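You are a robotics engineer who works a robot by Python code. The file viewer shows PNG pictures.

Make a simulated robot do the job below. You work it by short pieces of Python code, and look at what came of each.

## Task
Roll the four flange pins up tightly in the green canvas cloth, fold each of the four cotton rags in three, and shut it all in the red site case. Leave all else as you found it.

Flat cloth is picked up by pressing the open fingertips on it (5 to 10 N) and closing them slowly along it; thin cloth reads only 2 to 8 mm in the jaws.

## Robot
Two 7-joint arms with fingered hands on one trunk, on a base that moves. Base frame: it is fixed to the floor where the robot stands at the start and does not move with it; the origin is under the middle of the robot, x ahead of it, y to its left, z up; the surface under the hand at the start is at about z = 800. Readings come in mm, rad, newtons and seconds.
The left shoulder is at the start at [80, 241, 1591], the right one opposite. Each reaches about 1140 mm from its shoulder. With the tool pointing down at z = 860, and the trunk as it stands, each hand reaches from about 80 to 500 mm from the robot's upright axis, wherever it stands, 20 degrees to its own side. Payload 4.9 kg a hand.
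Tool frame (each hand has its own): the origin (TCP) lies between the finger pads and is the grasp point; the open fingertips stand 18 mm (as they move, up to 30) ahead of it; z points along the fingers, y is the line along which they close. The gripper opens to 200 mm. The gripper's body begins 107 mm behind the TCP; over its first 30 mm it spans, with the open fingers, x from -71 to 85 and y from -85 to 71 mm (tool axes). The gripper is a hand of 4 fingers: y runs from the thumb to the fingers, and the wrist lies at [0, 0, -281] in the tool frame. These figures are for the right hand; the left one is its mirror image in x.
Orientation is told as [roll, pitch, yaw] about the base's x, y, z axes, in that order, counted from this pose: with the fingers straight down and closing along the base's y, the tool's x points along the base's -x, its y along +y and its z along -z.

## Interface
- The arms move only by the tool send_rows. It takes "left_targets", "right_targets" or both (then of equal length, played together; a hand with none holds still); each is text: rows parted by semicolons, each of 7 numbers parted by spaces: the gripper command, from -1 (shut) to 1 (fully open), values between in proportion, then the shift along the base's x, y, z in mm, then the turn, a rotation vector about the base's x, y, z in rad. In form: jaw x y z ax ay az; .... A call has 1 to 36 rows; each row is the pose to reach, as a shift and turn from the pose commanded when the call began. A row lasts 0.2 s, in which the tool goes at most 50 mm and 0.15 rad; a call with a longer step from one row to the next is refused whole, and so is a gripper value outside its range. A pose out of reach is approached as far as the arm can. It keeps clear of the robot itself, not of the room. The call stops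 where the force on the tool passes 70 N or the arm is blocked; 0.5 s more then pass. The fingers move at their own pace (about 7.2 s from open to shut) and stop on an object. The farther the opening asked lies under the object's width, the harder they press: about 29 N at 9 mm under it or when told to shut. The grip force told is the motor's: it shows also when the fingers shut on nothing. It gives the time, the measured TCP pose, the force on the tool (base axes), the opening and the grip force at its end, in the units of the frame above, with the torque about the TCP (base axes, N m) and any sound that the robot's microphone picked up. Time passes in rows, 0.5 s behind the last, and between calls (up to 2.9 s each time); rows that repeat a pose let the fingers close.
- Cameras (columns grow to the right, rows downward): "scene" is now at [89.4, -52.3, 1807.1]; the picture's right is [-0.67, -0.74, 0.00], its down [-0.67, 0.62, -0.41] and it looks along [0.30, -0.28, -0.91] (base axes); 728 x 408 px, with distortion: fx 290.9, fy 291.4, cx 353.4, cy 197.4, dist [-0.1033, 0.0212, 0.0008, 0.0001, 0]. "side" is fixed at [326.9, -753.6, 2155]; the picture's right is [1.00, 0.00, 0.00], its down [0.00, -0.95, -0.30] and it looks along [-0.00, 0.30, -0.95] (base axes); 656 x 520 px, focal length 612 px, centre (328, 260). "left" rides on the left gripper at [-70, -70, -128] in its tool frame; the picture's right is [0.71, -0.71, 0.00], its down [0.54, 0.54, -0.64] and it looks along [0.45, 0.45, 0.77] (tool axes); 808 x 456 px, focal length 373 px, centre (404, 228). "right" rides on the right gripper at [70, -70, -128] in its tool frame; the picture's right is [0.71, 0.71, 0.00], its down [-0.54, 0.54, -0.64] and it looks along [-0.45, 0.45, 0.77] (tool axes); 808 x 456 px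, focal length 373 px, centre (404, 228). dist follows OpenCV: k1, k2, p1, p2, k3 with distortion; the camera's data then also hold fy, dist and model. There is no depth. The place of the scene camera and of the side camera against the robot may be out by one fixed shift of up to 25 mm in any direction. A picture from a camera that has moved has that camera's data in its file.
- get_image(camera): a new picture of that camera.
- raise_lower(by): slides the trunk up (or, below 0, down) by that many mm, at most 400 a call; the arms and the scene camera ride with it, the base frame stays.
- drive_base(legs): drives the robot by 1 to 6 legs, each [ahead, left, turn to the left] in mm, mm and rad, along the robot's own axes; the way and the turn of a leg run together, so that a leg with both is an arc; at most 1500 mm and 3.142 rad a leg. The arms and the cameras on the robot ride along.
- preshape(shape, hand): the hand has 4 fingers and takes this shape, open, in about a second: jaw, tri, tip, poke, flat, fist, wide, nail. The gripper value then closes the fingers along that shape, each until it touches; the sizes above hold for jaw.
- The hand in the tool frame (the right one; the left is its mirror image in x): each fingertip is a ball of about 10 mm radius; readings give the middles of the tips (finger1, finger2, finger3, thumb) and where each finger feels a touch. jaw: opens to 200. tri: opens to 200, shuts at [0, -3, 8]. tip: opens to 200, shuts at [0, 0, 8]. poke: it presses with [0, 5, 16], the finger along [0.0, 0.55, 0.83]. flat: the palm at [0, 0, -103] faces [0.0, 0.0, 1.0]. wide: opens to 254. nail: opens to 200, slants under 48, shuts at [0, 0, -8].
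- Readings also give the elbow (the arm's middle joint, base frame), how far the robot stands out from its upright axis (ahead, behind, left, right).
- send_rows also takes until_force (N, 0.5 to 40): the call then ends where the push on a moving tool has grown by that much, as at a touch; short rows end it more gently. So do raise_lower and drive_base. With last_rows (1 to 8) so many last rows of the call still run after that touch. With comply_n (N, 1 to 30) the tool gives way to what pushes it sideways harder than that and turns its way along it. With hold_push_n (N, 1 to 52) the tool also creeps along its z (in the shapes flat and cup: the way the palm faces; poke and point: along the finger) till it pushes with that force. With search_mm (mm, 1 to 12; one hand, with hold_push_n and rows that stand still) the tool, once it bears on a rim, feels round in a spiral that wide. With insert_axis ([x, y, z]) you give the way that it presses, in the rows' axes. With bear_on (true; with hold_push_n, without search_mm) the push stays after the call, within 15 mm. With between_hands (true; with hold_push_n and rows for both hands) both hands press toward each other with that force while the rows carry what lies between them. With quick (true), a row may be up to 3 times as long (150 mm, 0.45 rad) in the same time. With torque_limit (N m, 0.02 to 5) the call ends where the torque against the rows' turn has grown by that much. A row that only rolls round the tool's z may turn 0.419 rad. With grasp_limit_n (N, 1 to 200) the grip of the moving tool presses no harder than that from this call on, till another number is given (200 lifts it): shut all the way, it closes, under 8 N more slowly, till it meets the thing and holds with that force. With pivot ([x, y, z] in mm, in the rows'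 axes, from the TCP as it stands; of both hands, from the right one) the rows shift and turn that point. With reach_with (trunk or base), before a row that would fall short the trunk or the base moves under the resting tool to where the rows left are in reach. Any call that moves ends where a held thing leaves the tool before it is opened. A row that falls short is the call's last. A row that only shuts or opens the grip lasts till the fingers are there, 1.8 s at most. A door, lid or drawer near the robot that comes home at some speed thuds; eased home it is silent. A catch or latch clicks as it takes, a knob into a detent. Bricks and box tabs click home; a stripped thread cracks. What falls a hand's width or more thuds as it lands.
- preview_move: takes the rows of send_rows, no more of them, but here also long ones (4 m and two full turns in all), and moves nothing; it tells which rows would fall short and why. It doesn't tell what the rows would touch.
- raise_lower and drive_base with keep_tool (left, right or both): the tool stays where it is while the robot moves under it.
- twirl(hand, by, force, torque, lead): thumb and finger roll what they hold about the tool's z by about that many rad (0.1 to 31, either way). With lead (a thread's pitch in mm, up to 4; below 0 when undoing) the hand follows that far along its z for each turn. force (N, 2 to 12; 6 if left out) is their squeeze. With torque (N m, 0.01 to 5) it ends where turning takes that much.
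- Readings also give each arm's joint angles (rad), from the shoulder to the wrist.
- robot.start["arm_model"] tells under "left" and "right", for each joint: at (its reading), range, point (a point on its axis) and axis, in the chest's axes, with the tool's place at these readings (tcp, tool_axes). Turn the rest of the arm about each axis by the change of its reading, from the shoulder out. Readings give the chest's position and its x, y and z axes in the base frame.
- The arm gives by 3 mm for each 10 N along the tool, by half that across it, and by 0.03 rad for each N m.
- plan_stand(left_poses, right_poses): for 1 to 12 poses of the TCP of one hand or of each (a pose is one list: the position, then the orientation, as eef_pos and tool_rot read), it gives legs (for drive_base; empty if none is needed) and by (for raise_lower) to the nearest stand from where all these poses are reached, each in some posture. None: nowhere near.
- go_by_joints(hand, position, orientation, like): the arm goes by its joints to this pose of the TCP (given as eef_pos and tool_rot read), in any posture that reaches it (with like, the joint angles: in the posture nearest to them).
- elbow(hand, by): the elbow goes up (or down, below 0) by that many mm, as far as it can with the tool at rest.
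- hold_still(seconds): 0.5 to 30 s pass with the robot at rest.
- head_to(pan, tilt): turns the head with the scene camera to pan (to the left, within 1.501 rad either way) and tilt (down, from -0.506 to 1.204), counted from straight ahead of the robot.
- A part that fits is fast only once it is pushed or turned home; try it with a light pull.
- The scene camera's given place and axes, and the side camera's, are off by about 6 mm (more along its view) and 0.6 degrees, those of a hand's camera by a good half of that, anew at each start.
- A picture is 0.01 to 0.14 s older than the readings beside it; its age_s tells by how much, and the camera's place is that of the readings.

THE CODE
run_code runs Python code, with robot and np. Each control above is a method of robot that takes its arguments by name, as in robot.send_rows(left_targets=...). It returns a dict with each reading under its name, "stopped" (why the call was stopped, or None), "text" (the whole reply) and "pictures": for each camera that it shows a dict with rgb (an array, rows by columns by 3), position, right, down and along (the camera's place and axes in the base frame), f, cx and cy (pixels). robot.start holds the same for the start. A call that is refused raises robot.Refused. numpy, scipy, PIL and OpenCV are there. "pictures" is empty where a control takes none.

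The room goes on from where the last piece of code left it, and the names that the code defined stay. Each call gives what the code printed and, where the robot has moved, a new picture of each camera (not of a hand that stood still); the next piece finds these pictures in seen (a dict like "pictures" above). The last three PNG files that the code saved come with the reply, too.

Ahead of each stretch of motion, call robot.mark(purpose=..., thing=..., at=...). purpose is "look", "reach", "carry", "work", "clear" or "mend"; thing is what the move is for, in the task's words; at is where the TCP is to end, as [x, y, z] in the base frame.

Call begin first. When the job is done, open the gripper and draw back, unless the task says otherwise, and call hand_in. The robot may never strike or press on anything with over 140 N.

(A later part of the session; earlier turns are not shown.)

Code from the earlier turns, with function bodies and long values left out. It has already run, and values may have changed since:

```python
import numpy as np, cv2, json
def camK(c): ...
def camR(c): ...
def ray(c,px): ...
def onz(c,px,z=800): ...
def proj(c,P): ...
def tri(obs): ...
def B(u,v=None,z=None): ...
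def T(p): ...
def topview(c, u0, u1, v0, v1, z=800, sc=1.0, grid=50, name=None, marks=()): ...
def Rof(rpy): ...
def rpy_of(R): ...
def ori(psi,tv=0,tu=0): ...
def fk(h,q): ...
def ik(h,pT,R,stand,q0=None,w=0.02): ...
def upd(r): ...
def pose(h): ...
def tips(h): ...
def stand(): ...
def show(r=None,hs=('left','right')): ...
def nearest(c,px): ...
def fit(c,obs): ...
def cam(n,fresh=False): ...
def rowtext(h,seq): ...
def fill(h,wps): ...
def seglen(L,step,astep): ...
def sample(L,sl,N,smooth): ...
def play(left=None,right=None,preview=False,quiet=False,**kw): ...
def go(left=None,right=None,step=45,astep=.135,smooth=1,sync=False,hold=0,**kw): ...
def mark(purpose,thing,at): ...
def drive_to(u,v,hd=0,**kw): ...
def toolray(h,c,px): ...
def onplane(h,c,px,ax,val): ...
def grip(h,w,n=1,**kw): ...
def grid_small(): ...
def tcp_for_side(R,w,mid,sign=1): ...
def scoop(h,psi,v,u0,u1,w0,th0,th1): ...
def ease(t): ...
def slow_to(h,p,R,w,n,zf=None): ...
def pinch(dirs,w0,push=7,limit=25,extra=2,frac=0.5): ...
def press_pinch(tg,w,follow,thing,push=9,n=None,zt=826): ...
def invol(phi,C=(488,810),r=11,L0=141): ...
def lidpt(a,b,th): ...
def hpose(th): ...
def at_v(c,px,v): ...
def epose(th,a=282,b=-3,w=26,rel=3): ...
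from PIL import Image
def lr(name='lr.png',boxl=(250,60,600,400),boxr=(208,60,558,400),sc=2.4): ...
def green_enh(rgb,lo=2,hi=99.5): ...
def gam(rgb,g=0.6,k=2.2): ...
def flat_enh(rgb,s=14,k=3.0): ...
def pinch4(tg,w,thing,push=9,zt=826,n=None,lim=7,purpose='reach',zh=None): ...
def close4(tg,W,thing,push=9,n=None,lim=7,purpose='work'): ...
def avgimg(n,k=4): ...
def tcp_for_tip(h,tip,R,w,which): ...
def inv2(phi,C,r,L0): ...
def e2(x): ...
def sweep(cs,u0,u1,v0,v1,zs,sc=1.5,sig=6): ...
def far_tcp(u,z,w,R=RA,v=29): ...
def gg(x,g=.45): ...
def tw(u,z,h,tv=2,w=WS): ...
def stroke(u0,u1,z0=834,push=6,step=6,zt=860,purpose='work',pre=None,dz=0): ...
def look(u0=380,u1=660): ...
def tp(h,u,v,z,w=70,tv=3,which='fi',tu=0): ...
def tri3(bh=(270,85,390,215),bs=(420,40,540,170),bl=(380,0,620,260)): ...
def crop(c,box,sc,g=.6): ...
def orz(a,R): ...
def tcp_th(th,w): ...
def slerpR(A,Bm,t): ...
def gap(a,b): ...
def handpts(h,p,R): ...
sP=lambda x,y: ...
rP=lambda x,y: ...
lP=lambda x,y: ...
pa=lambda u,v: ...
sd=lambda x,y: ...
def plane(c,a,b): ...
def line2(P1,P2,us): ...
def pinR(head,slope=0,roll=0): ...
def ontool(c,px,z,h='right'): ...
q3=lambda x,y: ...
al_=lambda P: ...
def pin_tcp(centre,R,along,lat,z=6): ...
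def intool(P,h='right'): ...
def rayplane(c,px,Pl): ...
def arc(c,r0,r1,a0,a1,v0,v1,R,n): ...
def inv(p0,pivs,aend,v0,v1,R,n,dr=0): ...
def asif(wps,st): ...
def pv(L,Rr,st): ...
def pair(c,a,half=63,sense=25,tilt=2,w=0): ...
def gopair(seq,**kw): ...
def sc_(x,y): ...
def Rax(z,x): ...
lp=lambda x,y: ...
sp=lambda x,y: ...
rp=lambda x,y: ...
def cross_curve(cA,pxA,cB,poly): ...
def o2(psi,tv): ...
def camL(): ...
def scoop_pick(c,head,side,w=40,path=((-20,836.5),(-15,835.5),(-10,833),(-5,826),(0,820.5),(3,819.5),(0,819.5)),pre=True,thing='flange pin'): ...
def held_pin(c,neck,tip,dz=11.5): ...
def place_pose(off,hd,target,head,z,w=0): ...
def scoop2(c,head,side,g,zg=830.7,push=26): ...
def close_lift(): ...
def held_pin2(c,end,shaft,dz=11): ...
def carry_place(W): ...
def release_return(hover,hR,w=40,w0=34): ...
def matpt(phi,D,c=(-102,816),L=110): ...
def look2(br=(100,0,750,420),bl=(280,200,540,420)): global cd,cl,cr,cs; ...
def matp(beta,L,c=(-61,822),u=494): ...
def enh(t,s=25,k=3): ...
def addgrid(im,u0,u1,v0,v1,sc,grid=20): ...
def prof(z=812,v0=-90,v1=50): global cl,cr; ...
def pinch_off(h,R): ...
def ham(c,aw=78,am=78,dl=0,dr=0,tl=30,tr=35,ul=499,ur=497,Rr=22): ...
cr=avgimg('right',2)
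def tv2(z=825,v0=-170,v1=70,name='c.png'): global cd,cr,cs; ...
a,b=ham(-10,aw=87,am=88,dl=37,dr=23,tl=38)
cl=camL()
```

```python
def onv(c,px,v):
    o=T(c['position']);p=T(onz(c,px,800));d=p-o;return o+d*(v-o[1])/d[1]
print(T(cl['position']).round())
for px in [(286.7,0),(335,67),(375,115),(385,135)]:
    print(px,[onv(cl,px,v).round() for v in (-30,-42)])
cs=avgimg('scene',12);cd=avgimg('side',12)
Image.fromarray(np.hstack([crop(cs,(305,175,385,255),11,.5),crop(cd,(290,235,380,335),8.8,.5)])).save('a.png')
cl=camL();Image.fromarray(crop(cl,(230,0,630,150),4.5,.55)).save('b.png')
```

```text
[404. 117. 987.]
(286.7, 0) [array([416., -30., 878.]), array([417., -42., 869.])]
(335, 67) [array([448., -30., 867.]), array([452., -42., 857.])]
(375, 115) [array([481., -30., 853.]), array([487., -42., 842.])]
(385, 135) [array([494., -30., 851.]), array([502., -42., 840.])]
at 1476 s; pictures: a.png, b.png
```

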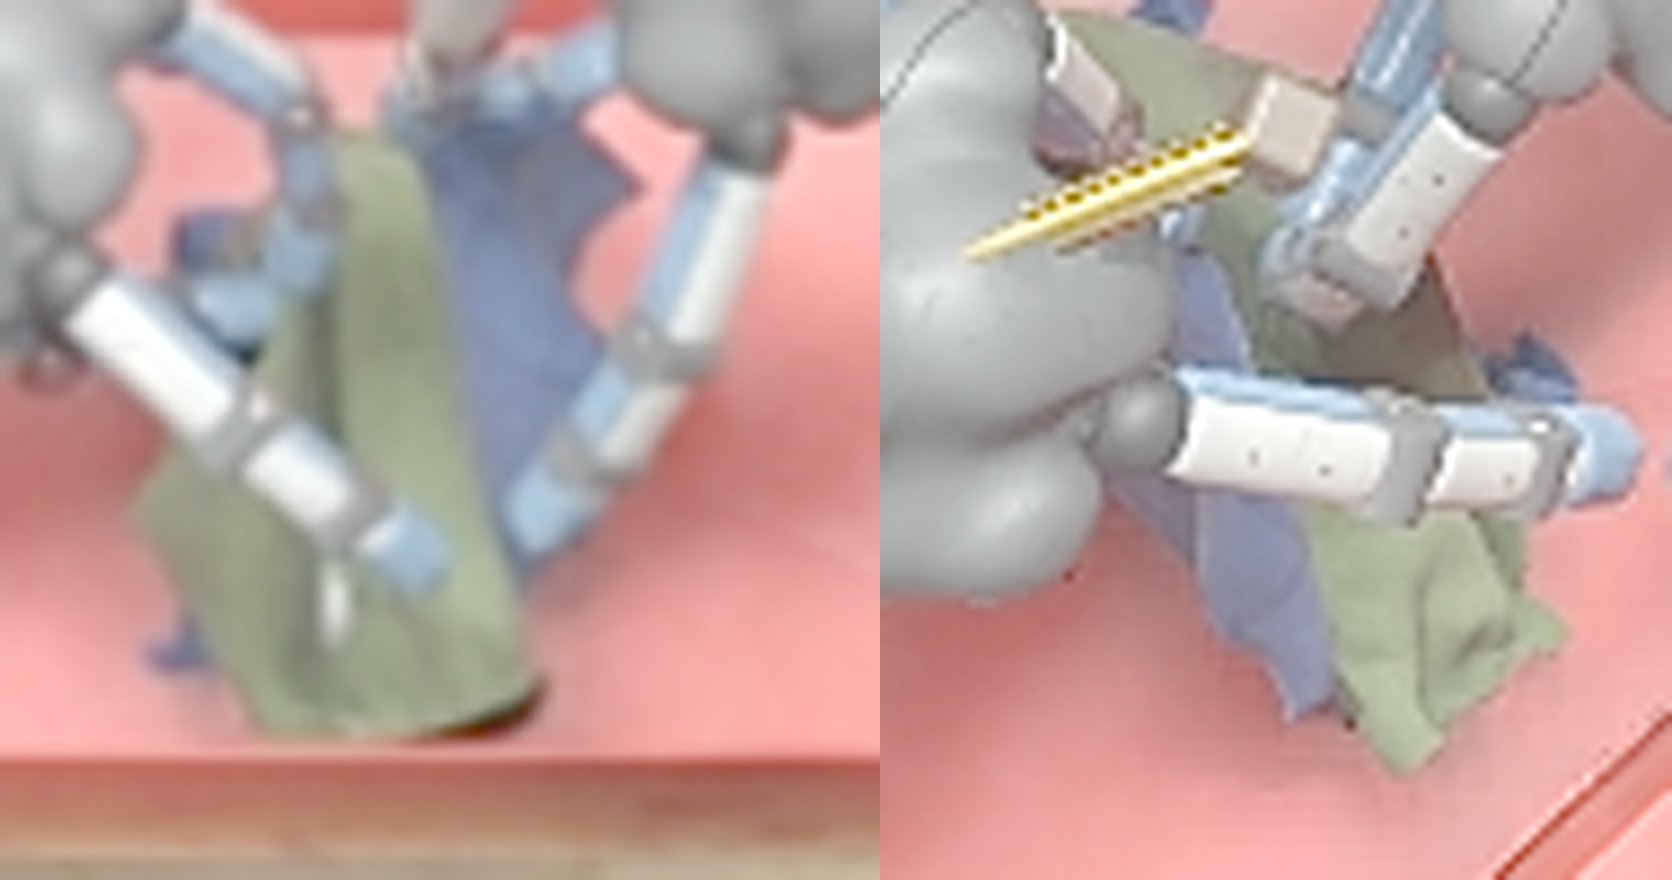

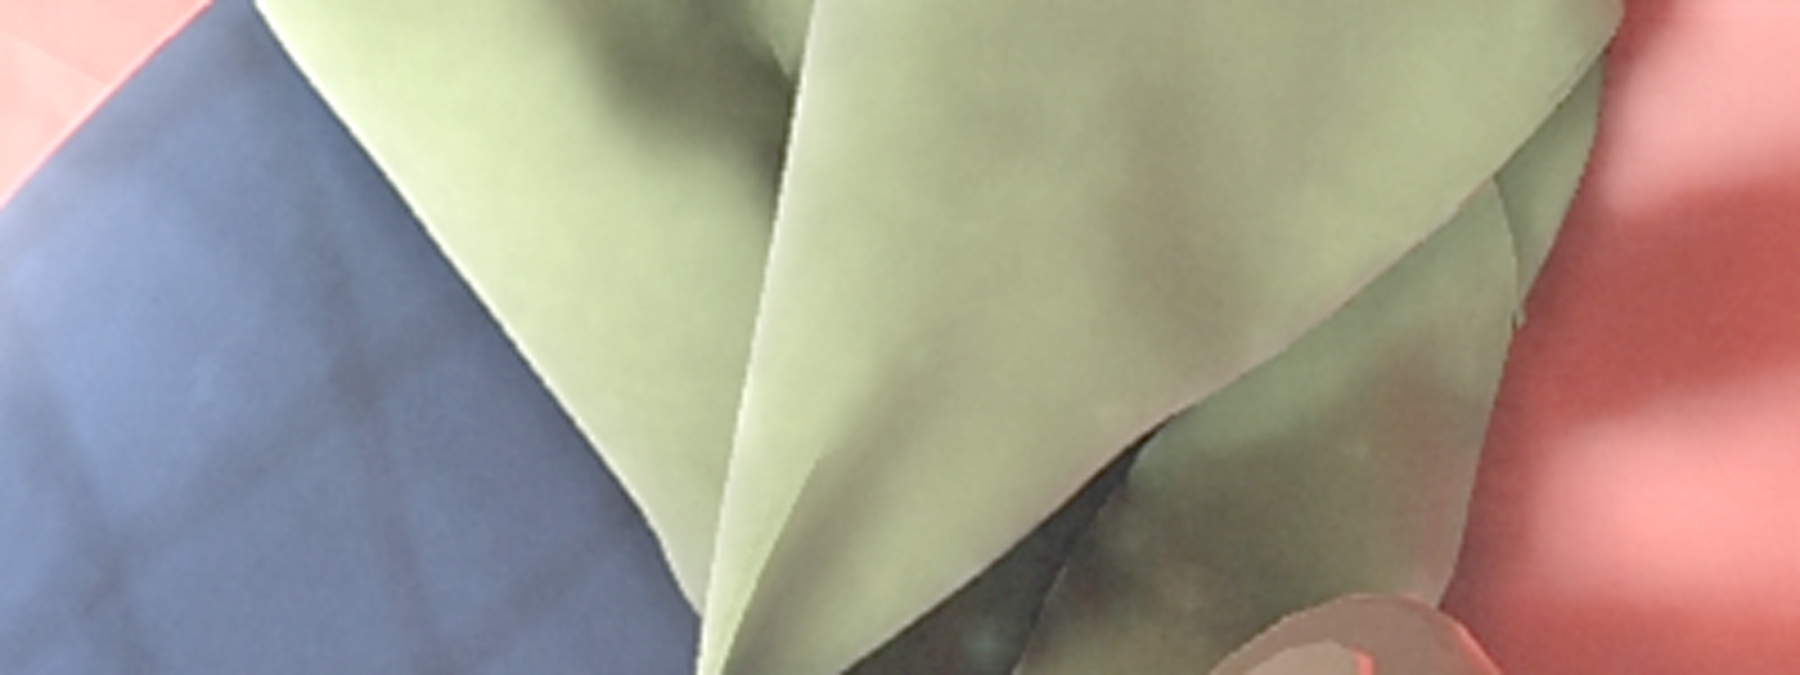

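```python
a=(np.array([498,27,896.]),ori(-152,0,-42),0);b=(np.array([493,-7,1034.]),ori(-160,0,35),0);print(gap(a,b))
mark('work','green canvas cloth',b[0])
r=gopair([(a,b)],step=7,astep=.05)
tv2(z=840,v0=-100,v1=140)
Image.fromarray(crop(cr,(200,0,620,260),4)).save('a.png')
cl=camL();Image.fromarray(crop(cl,(100,0,700,300),3)).save('b.png')
```

```text
64.55352969751607
  > left joints allow a turn about the tool's z of: [2.269, -4.363]
  > right joints allow a turn about the tool's z of: [1.047, -6.283]
left T [497.8  27.5 896. ] psi,tv,tu [-152.     0.   -42.1] F [-2.2 -0.6 -1. ] w 16.6 g 24.3 q [1.23, 0.8, -2.0, 1.65, 1.43, -0.92, -0.7]
right T [ 493.    -6.8 1034.2] psi,tv,tu [-159.6    0.    35. ] F [ 0.3 -0.3 -4. ] w 0.0 g 24.3 q [0.89, 0.65, -1.66, 1.94, 1.0, -1.29, 2.19]
t 1477.6 stand [ -37.7  -73.2   -0.2 1560.4]
[ 534.   -7. 1191.]
at 1478 s; pictures: scene, right, left, side, c.png, a.png, b.png
```

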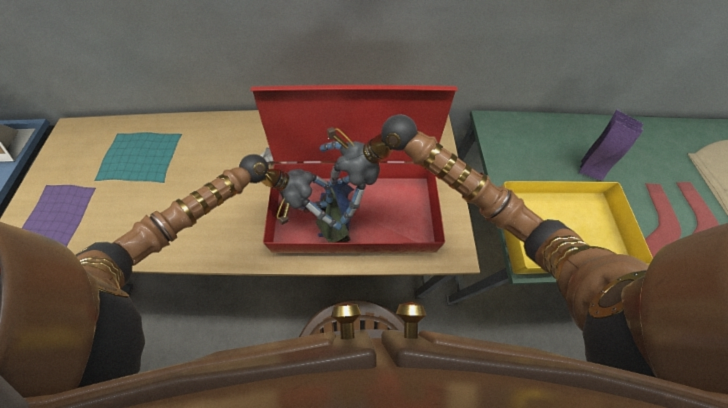

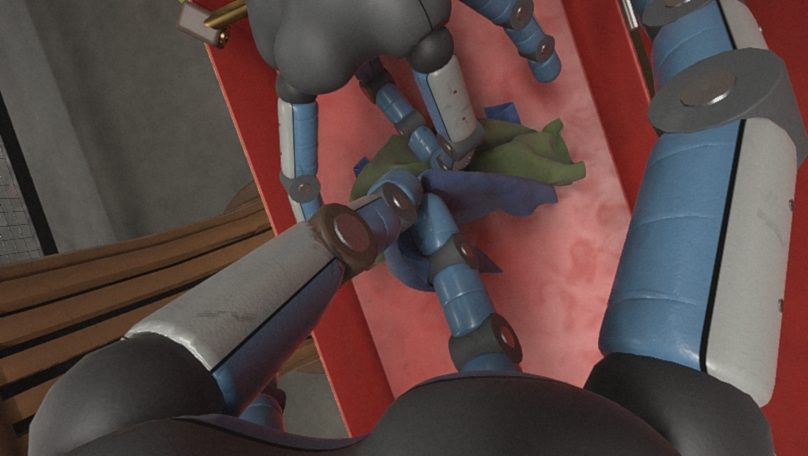

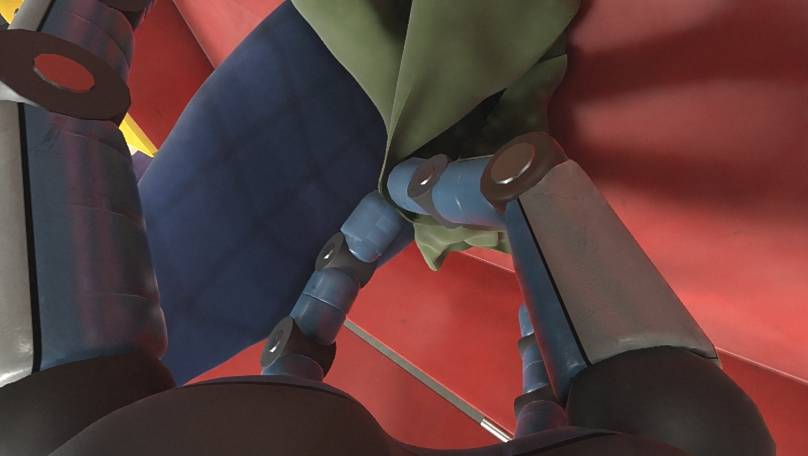

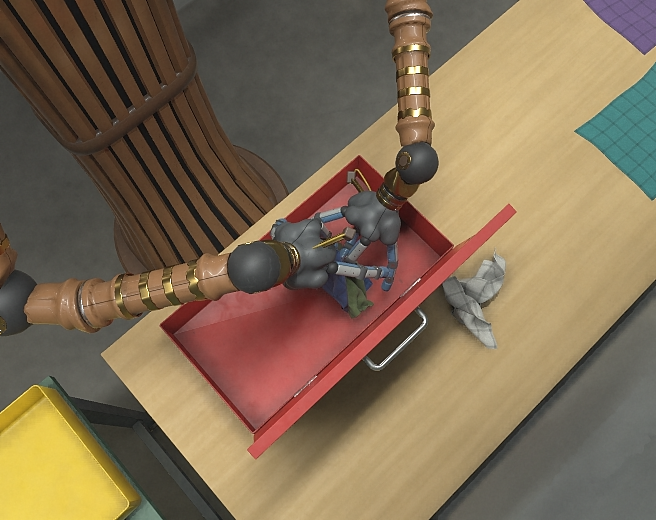

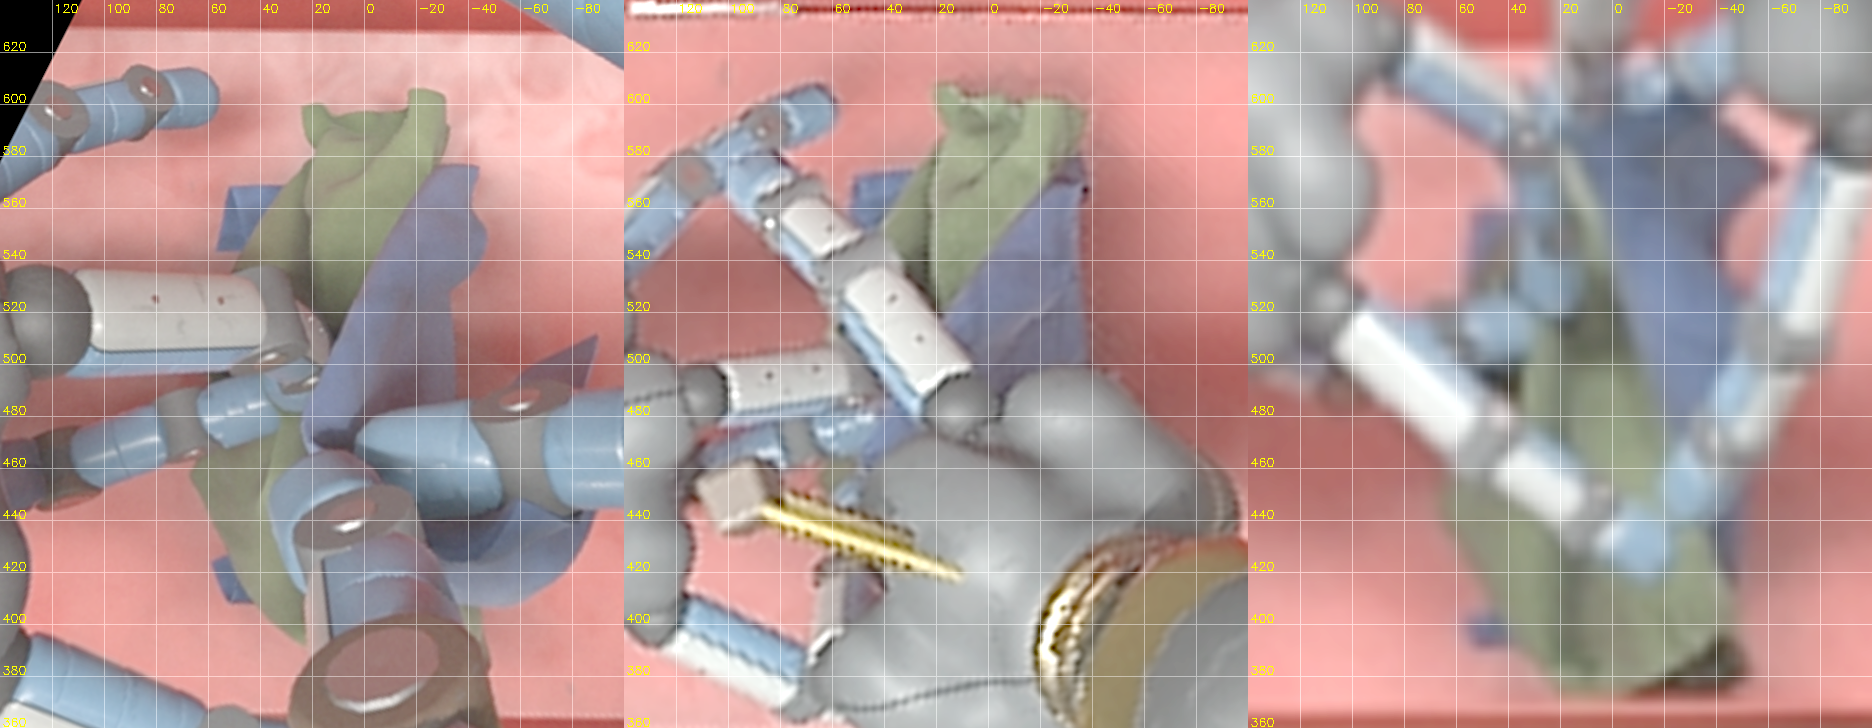

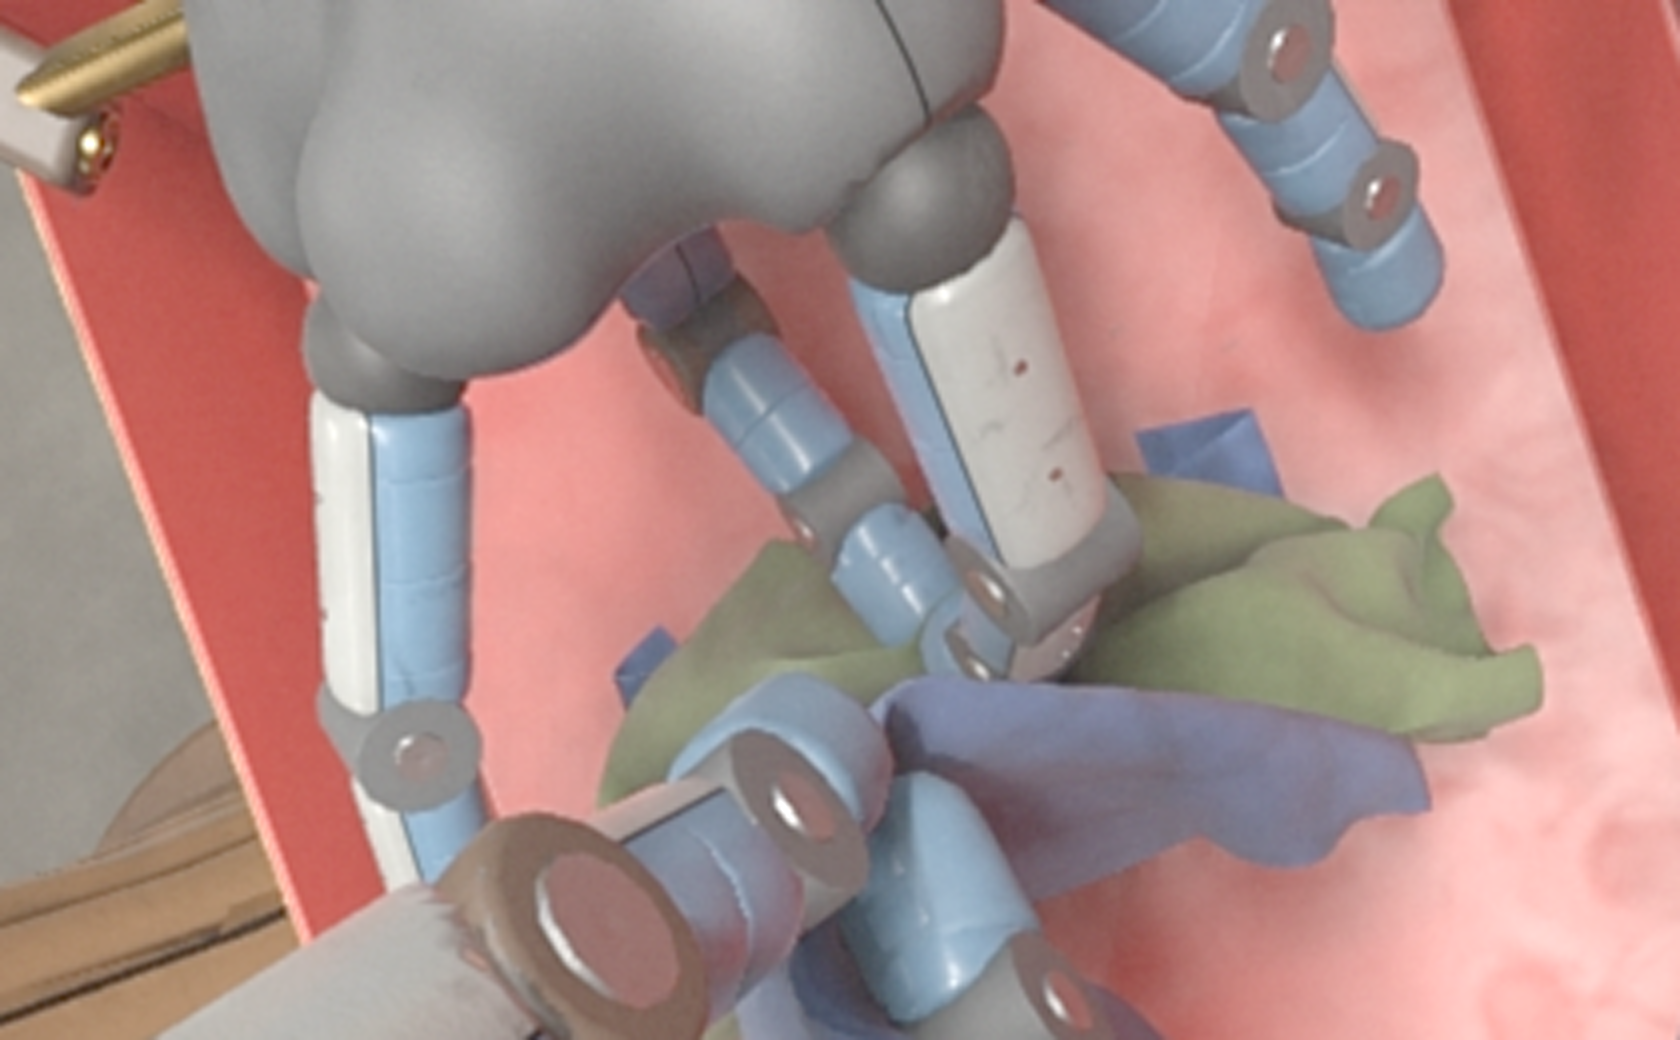

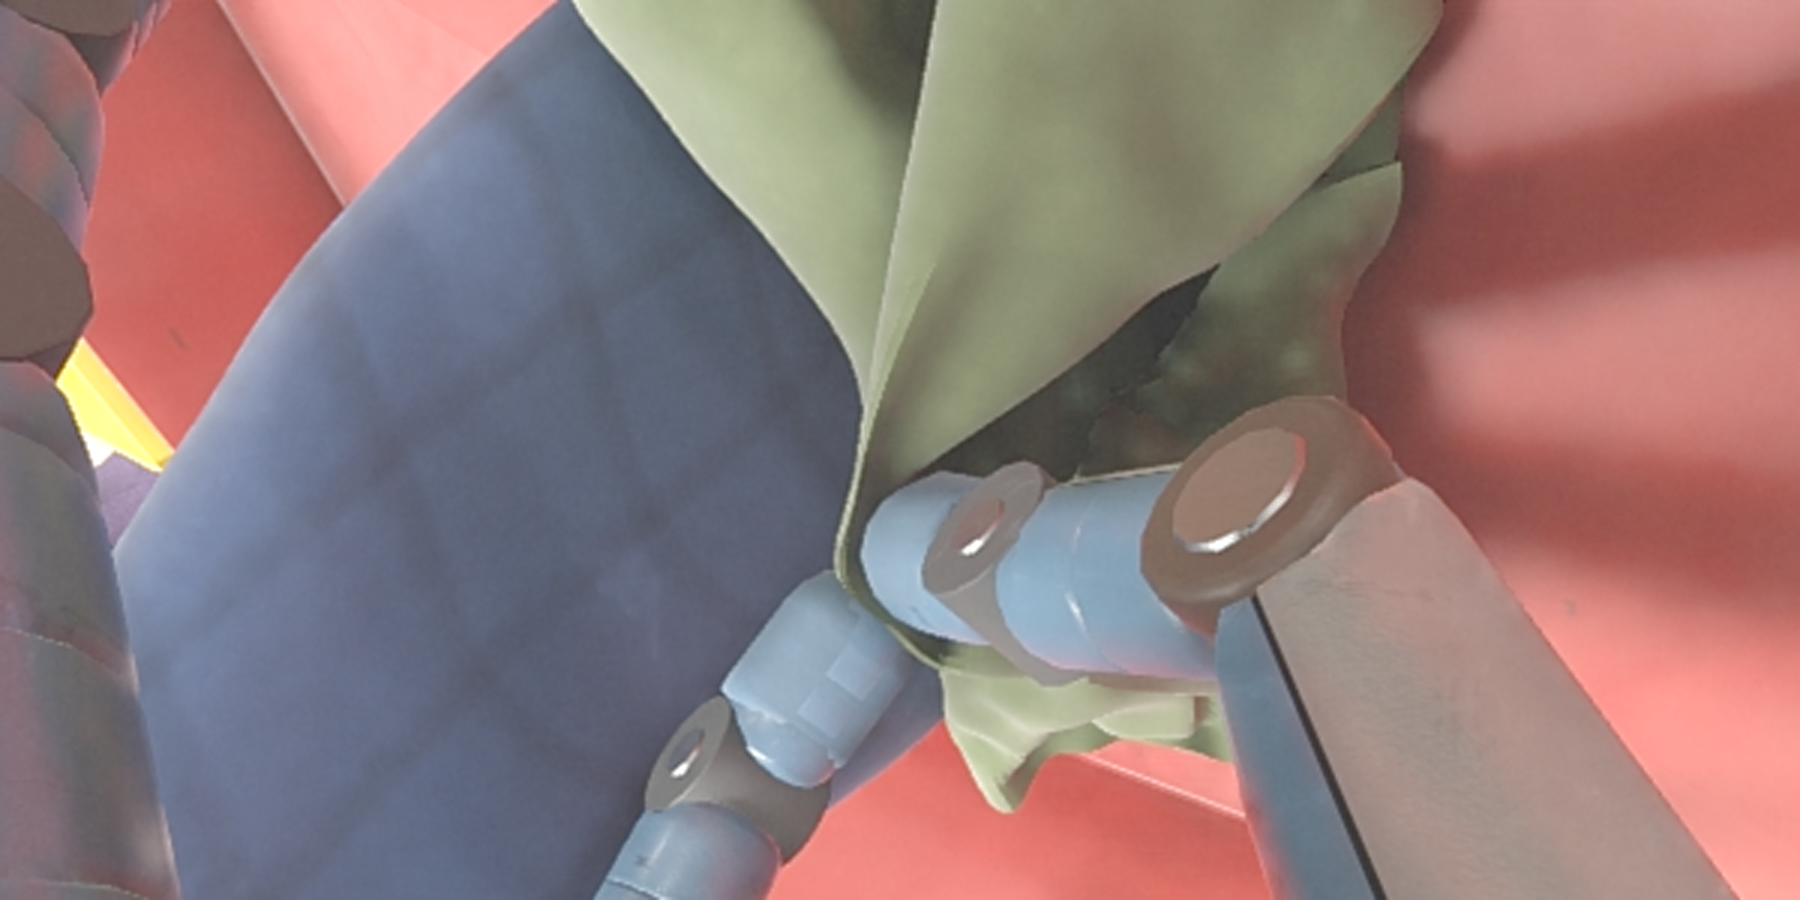

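```python
a=(np.array([495,53,875.]),ori(-150,0,-38),0);b=(np.array([493,24,1055.]),ori(-160,0,35),0);print(gap(a,b))
mark('work','green canvas cloth',b[0])
r=gopair([(a,b)],step=7,astep=.05)
tv2(z=835,v0=-80,v1=160)
Image.fromarray(crop(cr,(250,40,620,300),4)).save('a.png')
cl=camL();Image.fromarray(crop(cl,(100,0,700,300),3)).save('b.png')
```

```text
83.18347337737936
  > left joints allow a turn about the tool's z of: [2.269, -4.363]
  > right joints allow a turn about the tool's z of: [0.873, -6.283]
left T [495.3  52.8 874.8] psi,tv,tu [-150.2   -0.   -38.1] F [-1.2 -1.7  0.1] w 16.6 g 23.6 q [1.24, 0.82, -2.03, 1.64, 1.38, -0.93, -0.65]
right T [ 493.2   24.5 1055.2] psi,tv,tu [-160.1   -0.1   34.8] F [ 0.3 -1.  -4.6] w 0.0 g 23.9 q [0.78, 0.66, -1.6, 1.95, 0.98, -1.31, 2.28]
t 1479.8 stand [ -37.7  -73.2   -0.2 1559.9]
[ 535.   25. 1212.]
at 1480 s; pictures: scene, right, left, side, c.png, a.png, b.png
```

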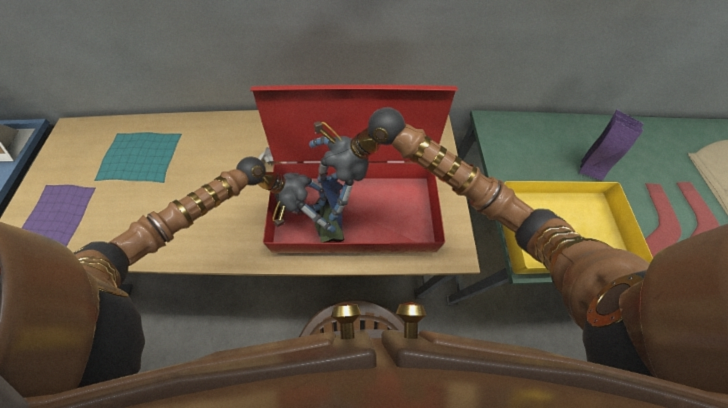

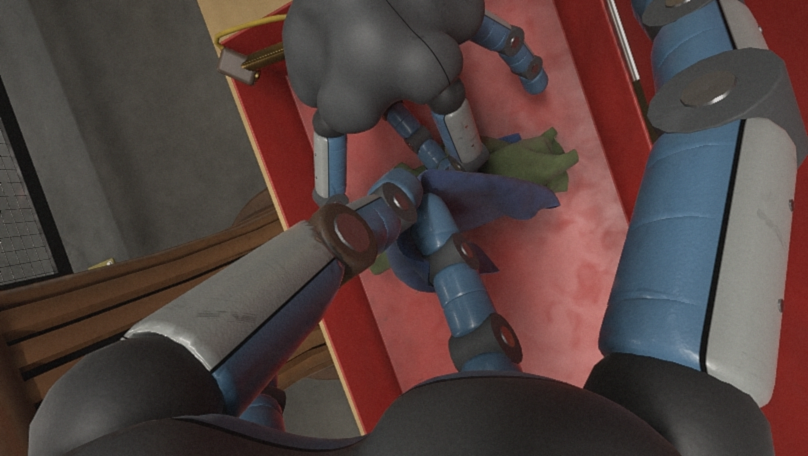

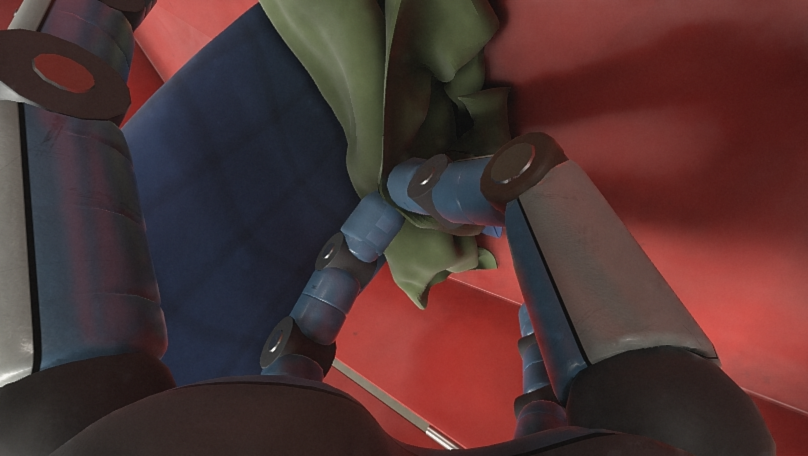

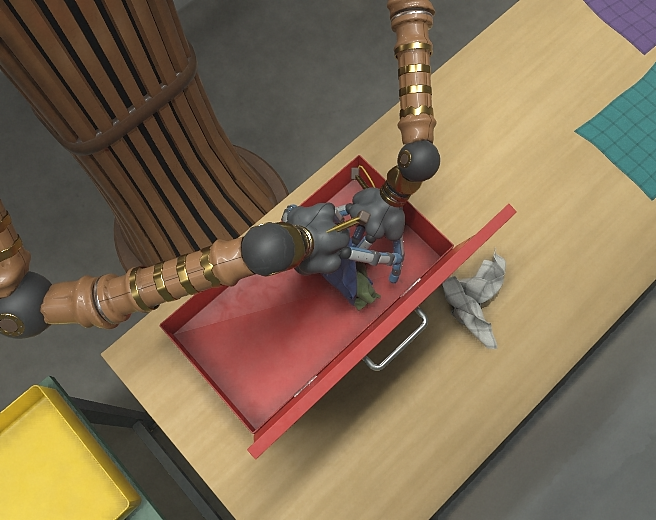

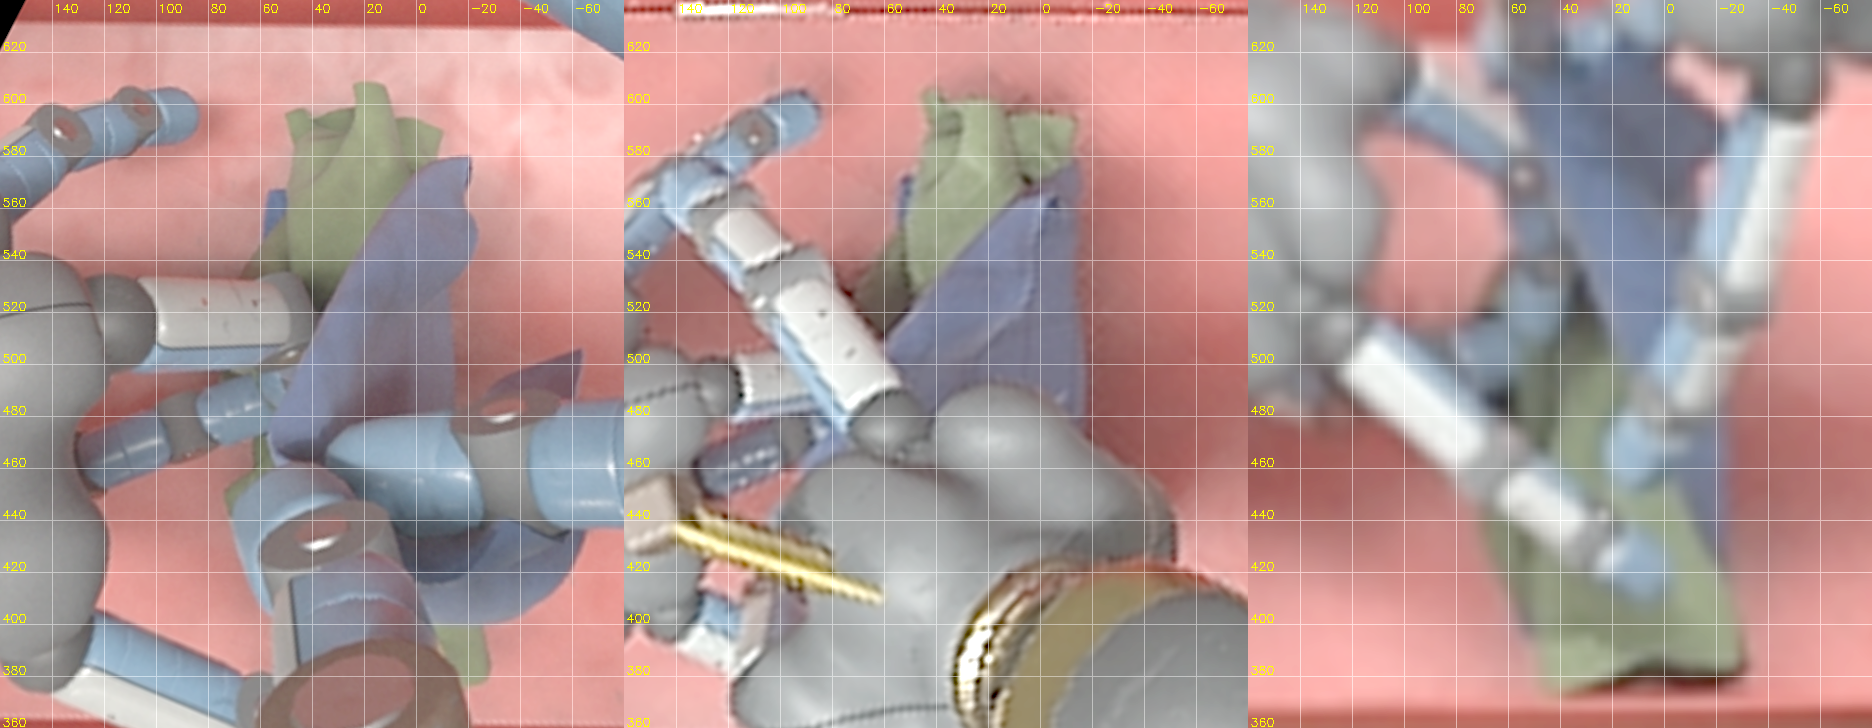

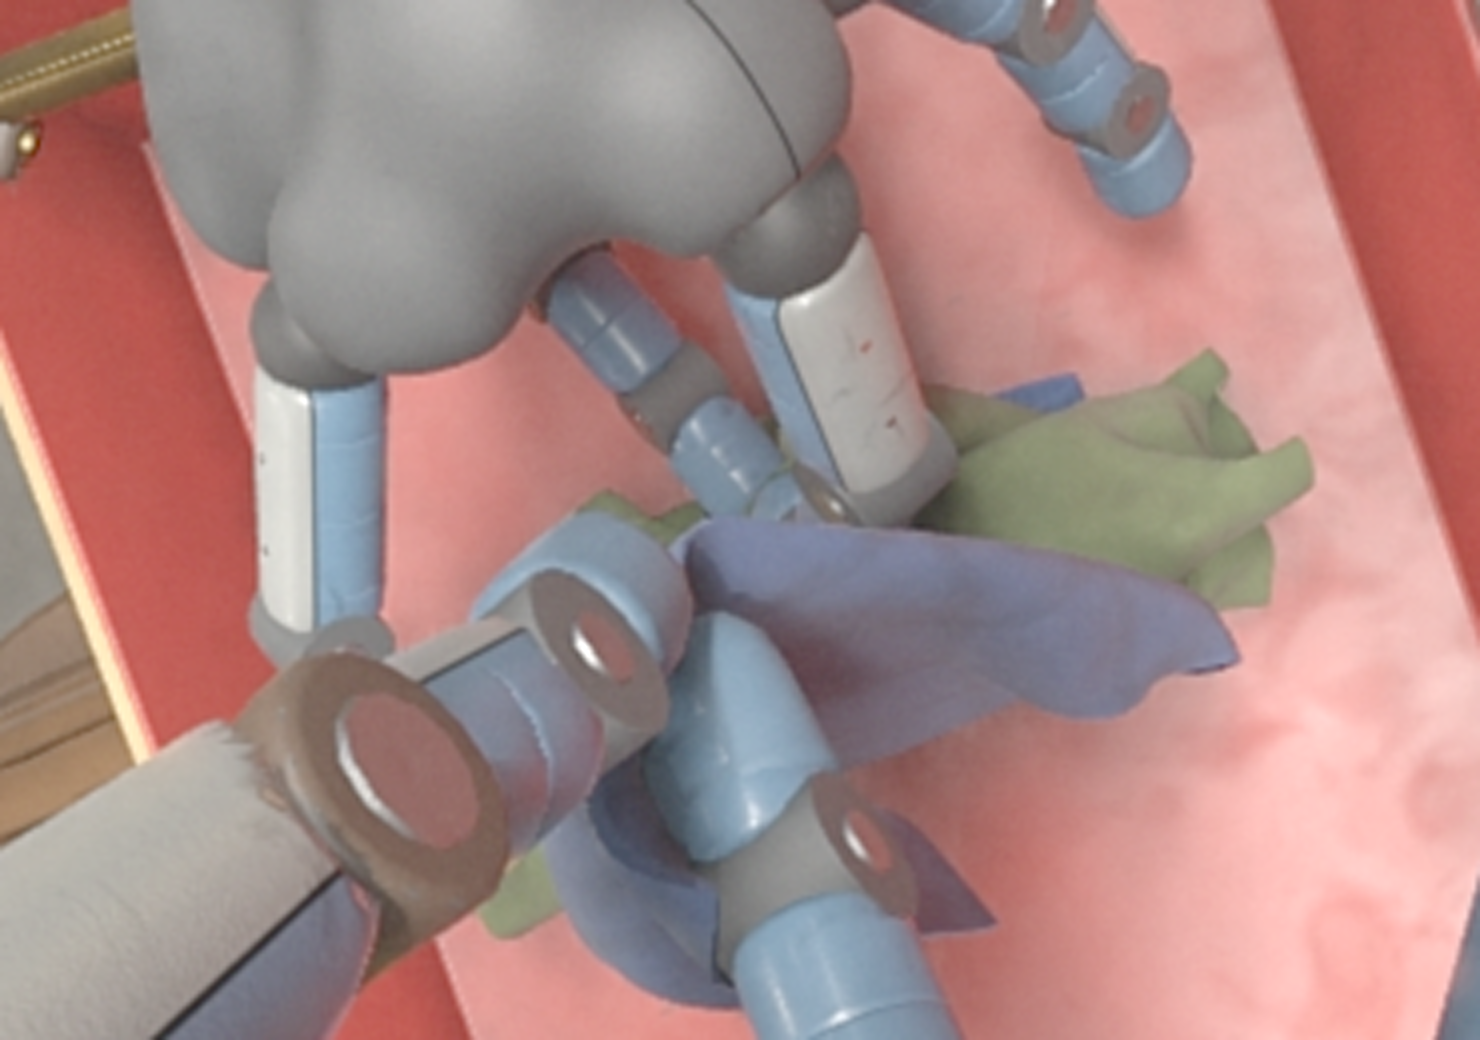

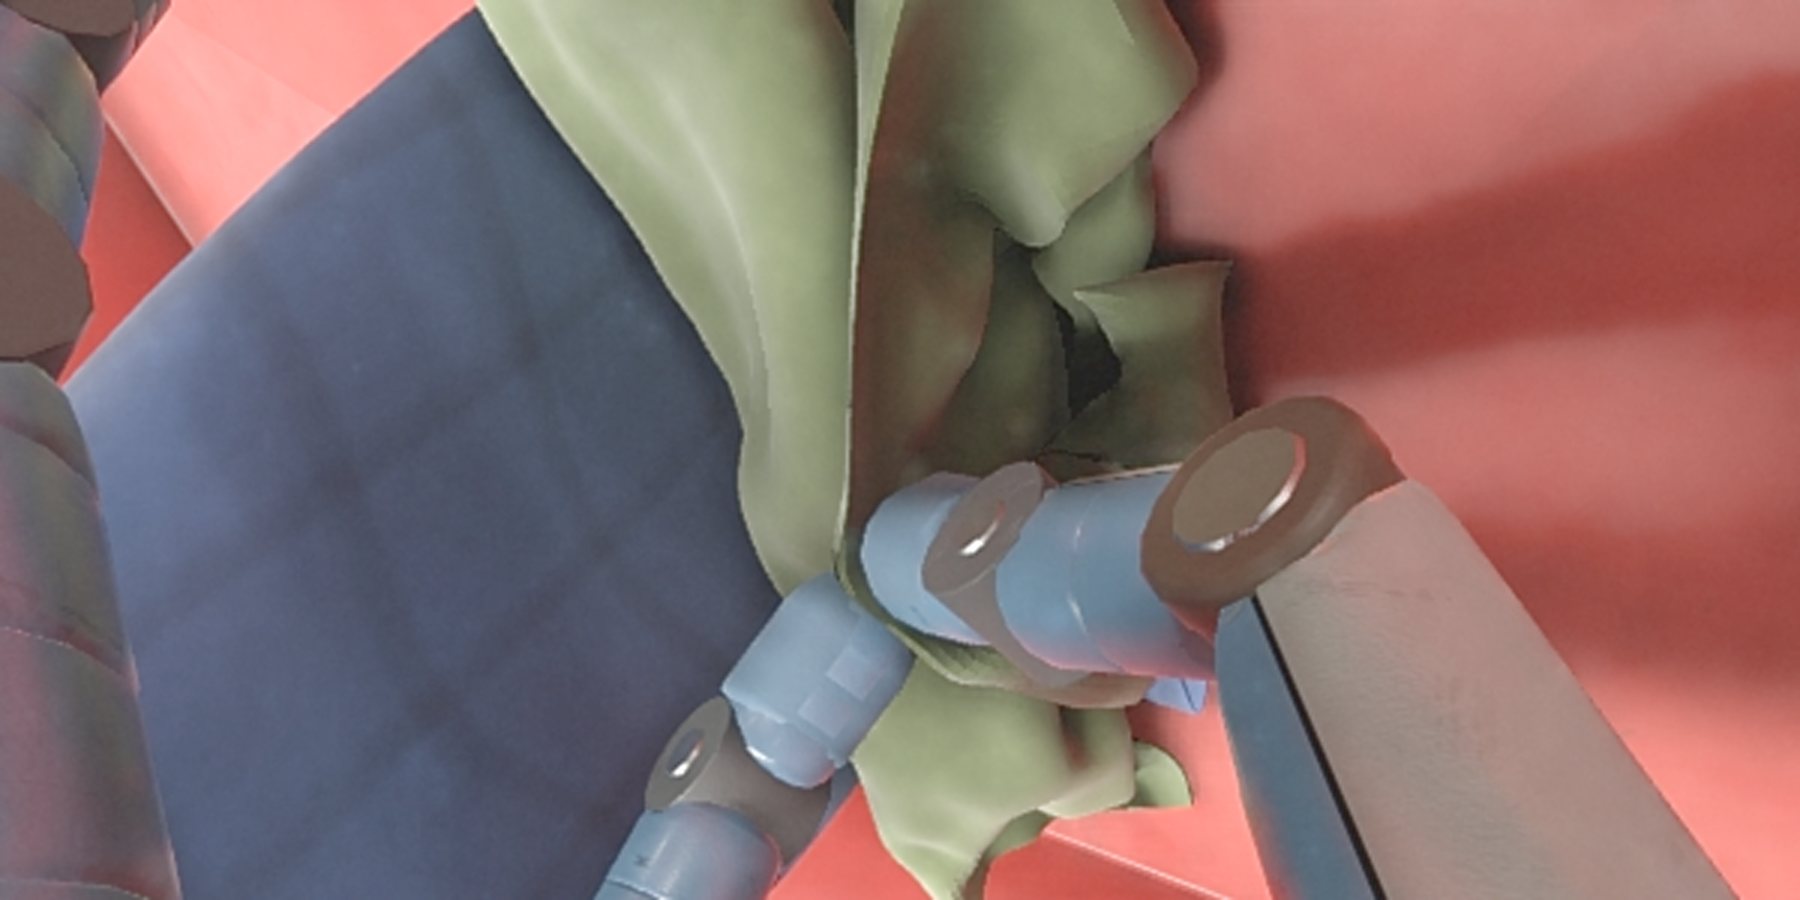

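```python
RLp=ori(-168,0,-28);RRh=ori(-160,0,35)
mark('work','green canvas cloth',[496,25,835])
seq=[((np.array([496,68,858.]),ori(-160,0,-32),0),(np.array([493,-25,1035.]),RRh,0)),
     ((np.array([496,72,837.]),RLp,0),(np.array([493,-50,1018.]),RRh,0)),
     ((np.array([496,28,835.]),RLp,0),(np.array([493,-90,980.]),RRh,0))]
r=gopair(seq,step=12,astep=.08)
tv2(z=825,v0=-110,v1=130)
cl=camL();Image.fromarray(crop(cl,(100,0,700,300),3)).save('b.png')
Image.fromarray(crop(cr,(200,0,620,260),4)).save('a.png')
```

```text
> left joints allow a turn about the tool's z of: [2.443, -4.887]
  > right joints allow a turn about the tool's z of: [1.396, -6.283]
left T [495.9  28.8 835.8] psi,tv,tu [-167.7   -0.2  -28. ] F [-0.8  1.2  2.1] w 16.6 g 24.2 q [1.08, 0.84, -2.06, 1.61, 1.16, -0.9, -0.69]
right T [492.8 -90.2 980.4] psi,tv,tu [-160.2   -0.1   34.9] F [-0.1  1.6 -0.5] w 0.0 g 24.2 q [1.14, 0.65, -1.82, 1.89, 1.06, -1.23, 2.0]
t 1483.4 stand [ -37.7  -73.2   -0.2 1560.5]
[ 534.  -90. 1137.]
at 1484 s; pictures: scene, right, left, side, c.png, b.png, a.png
```

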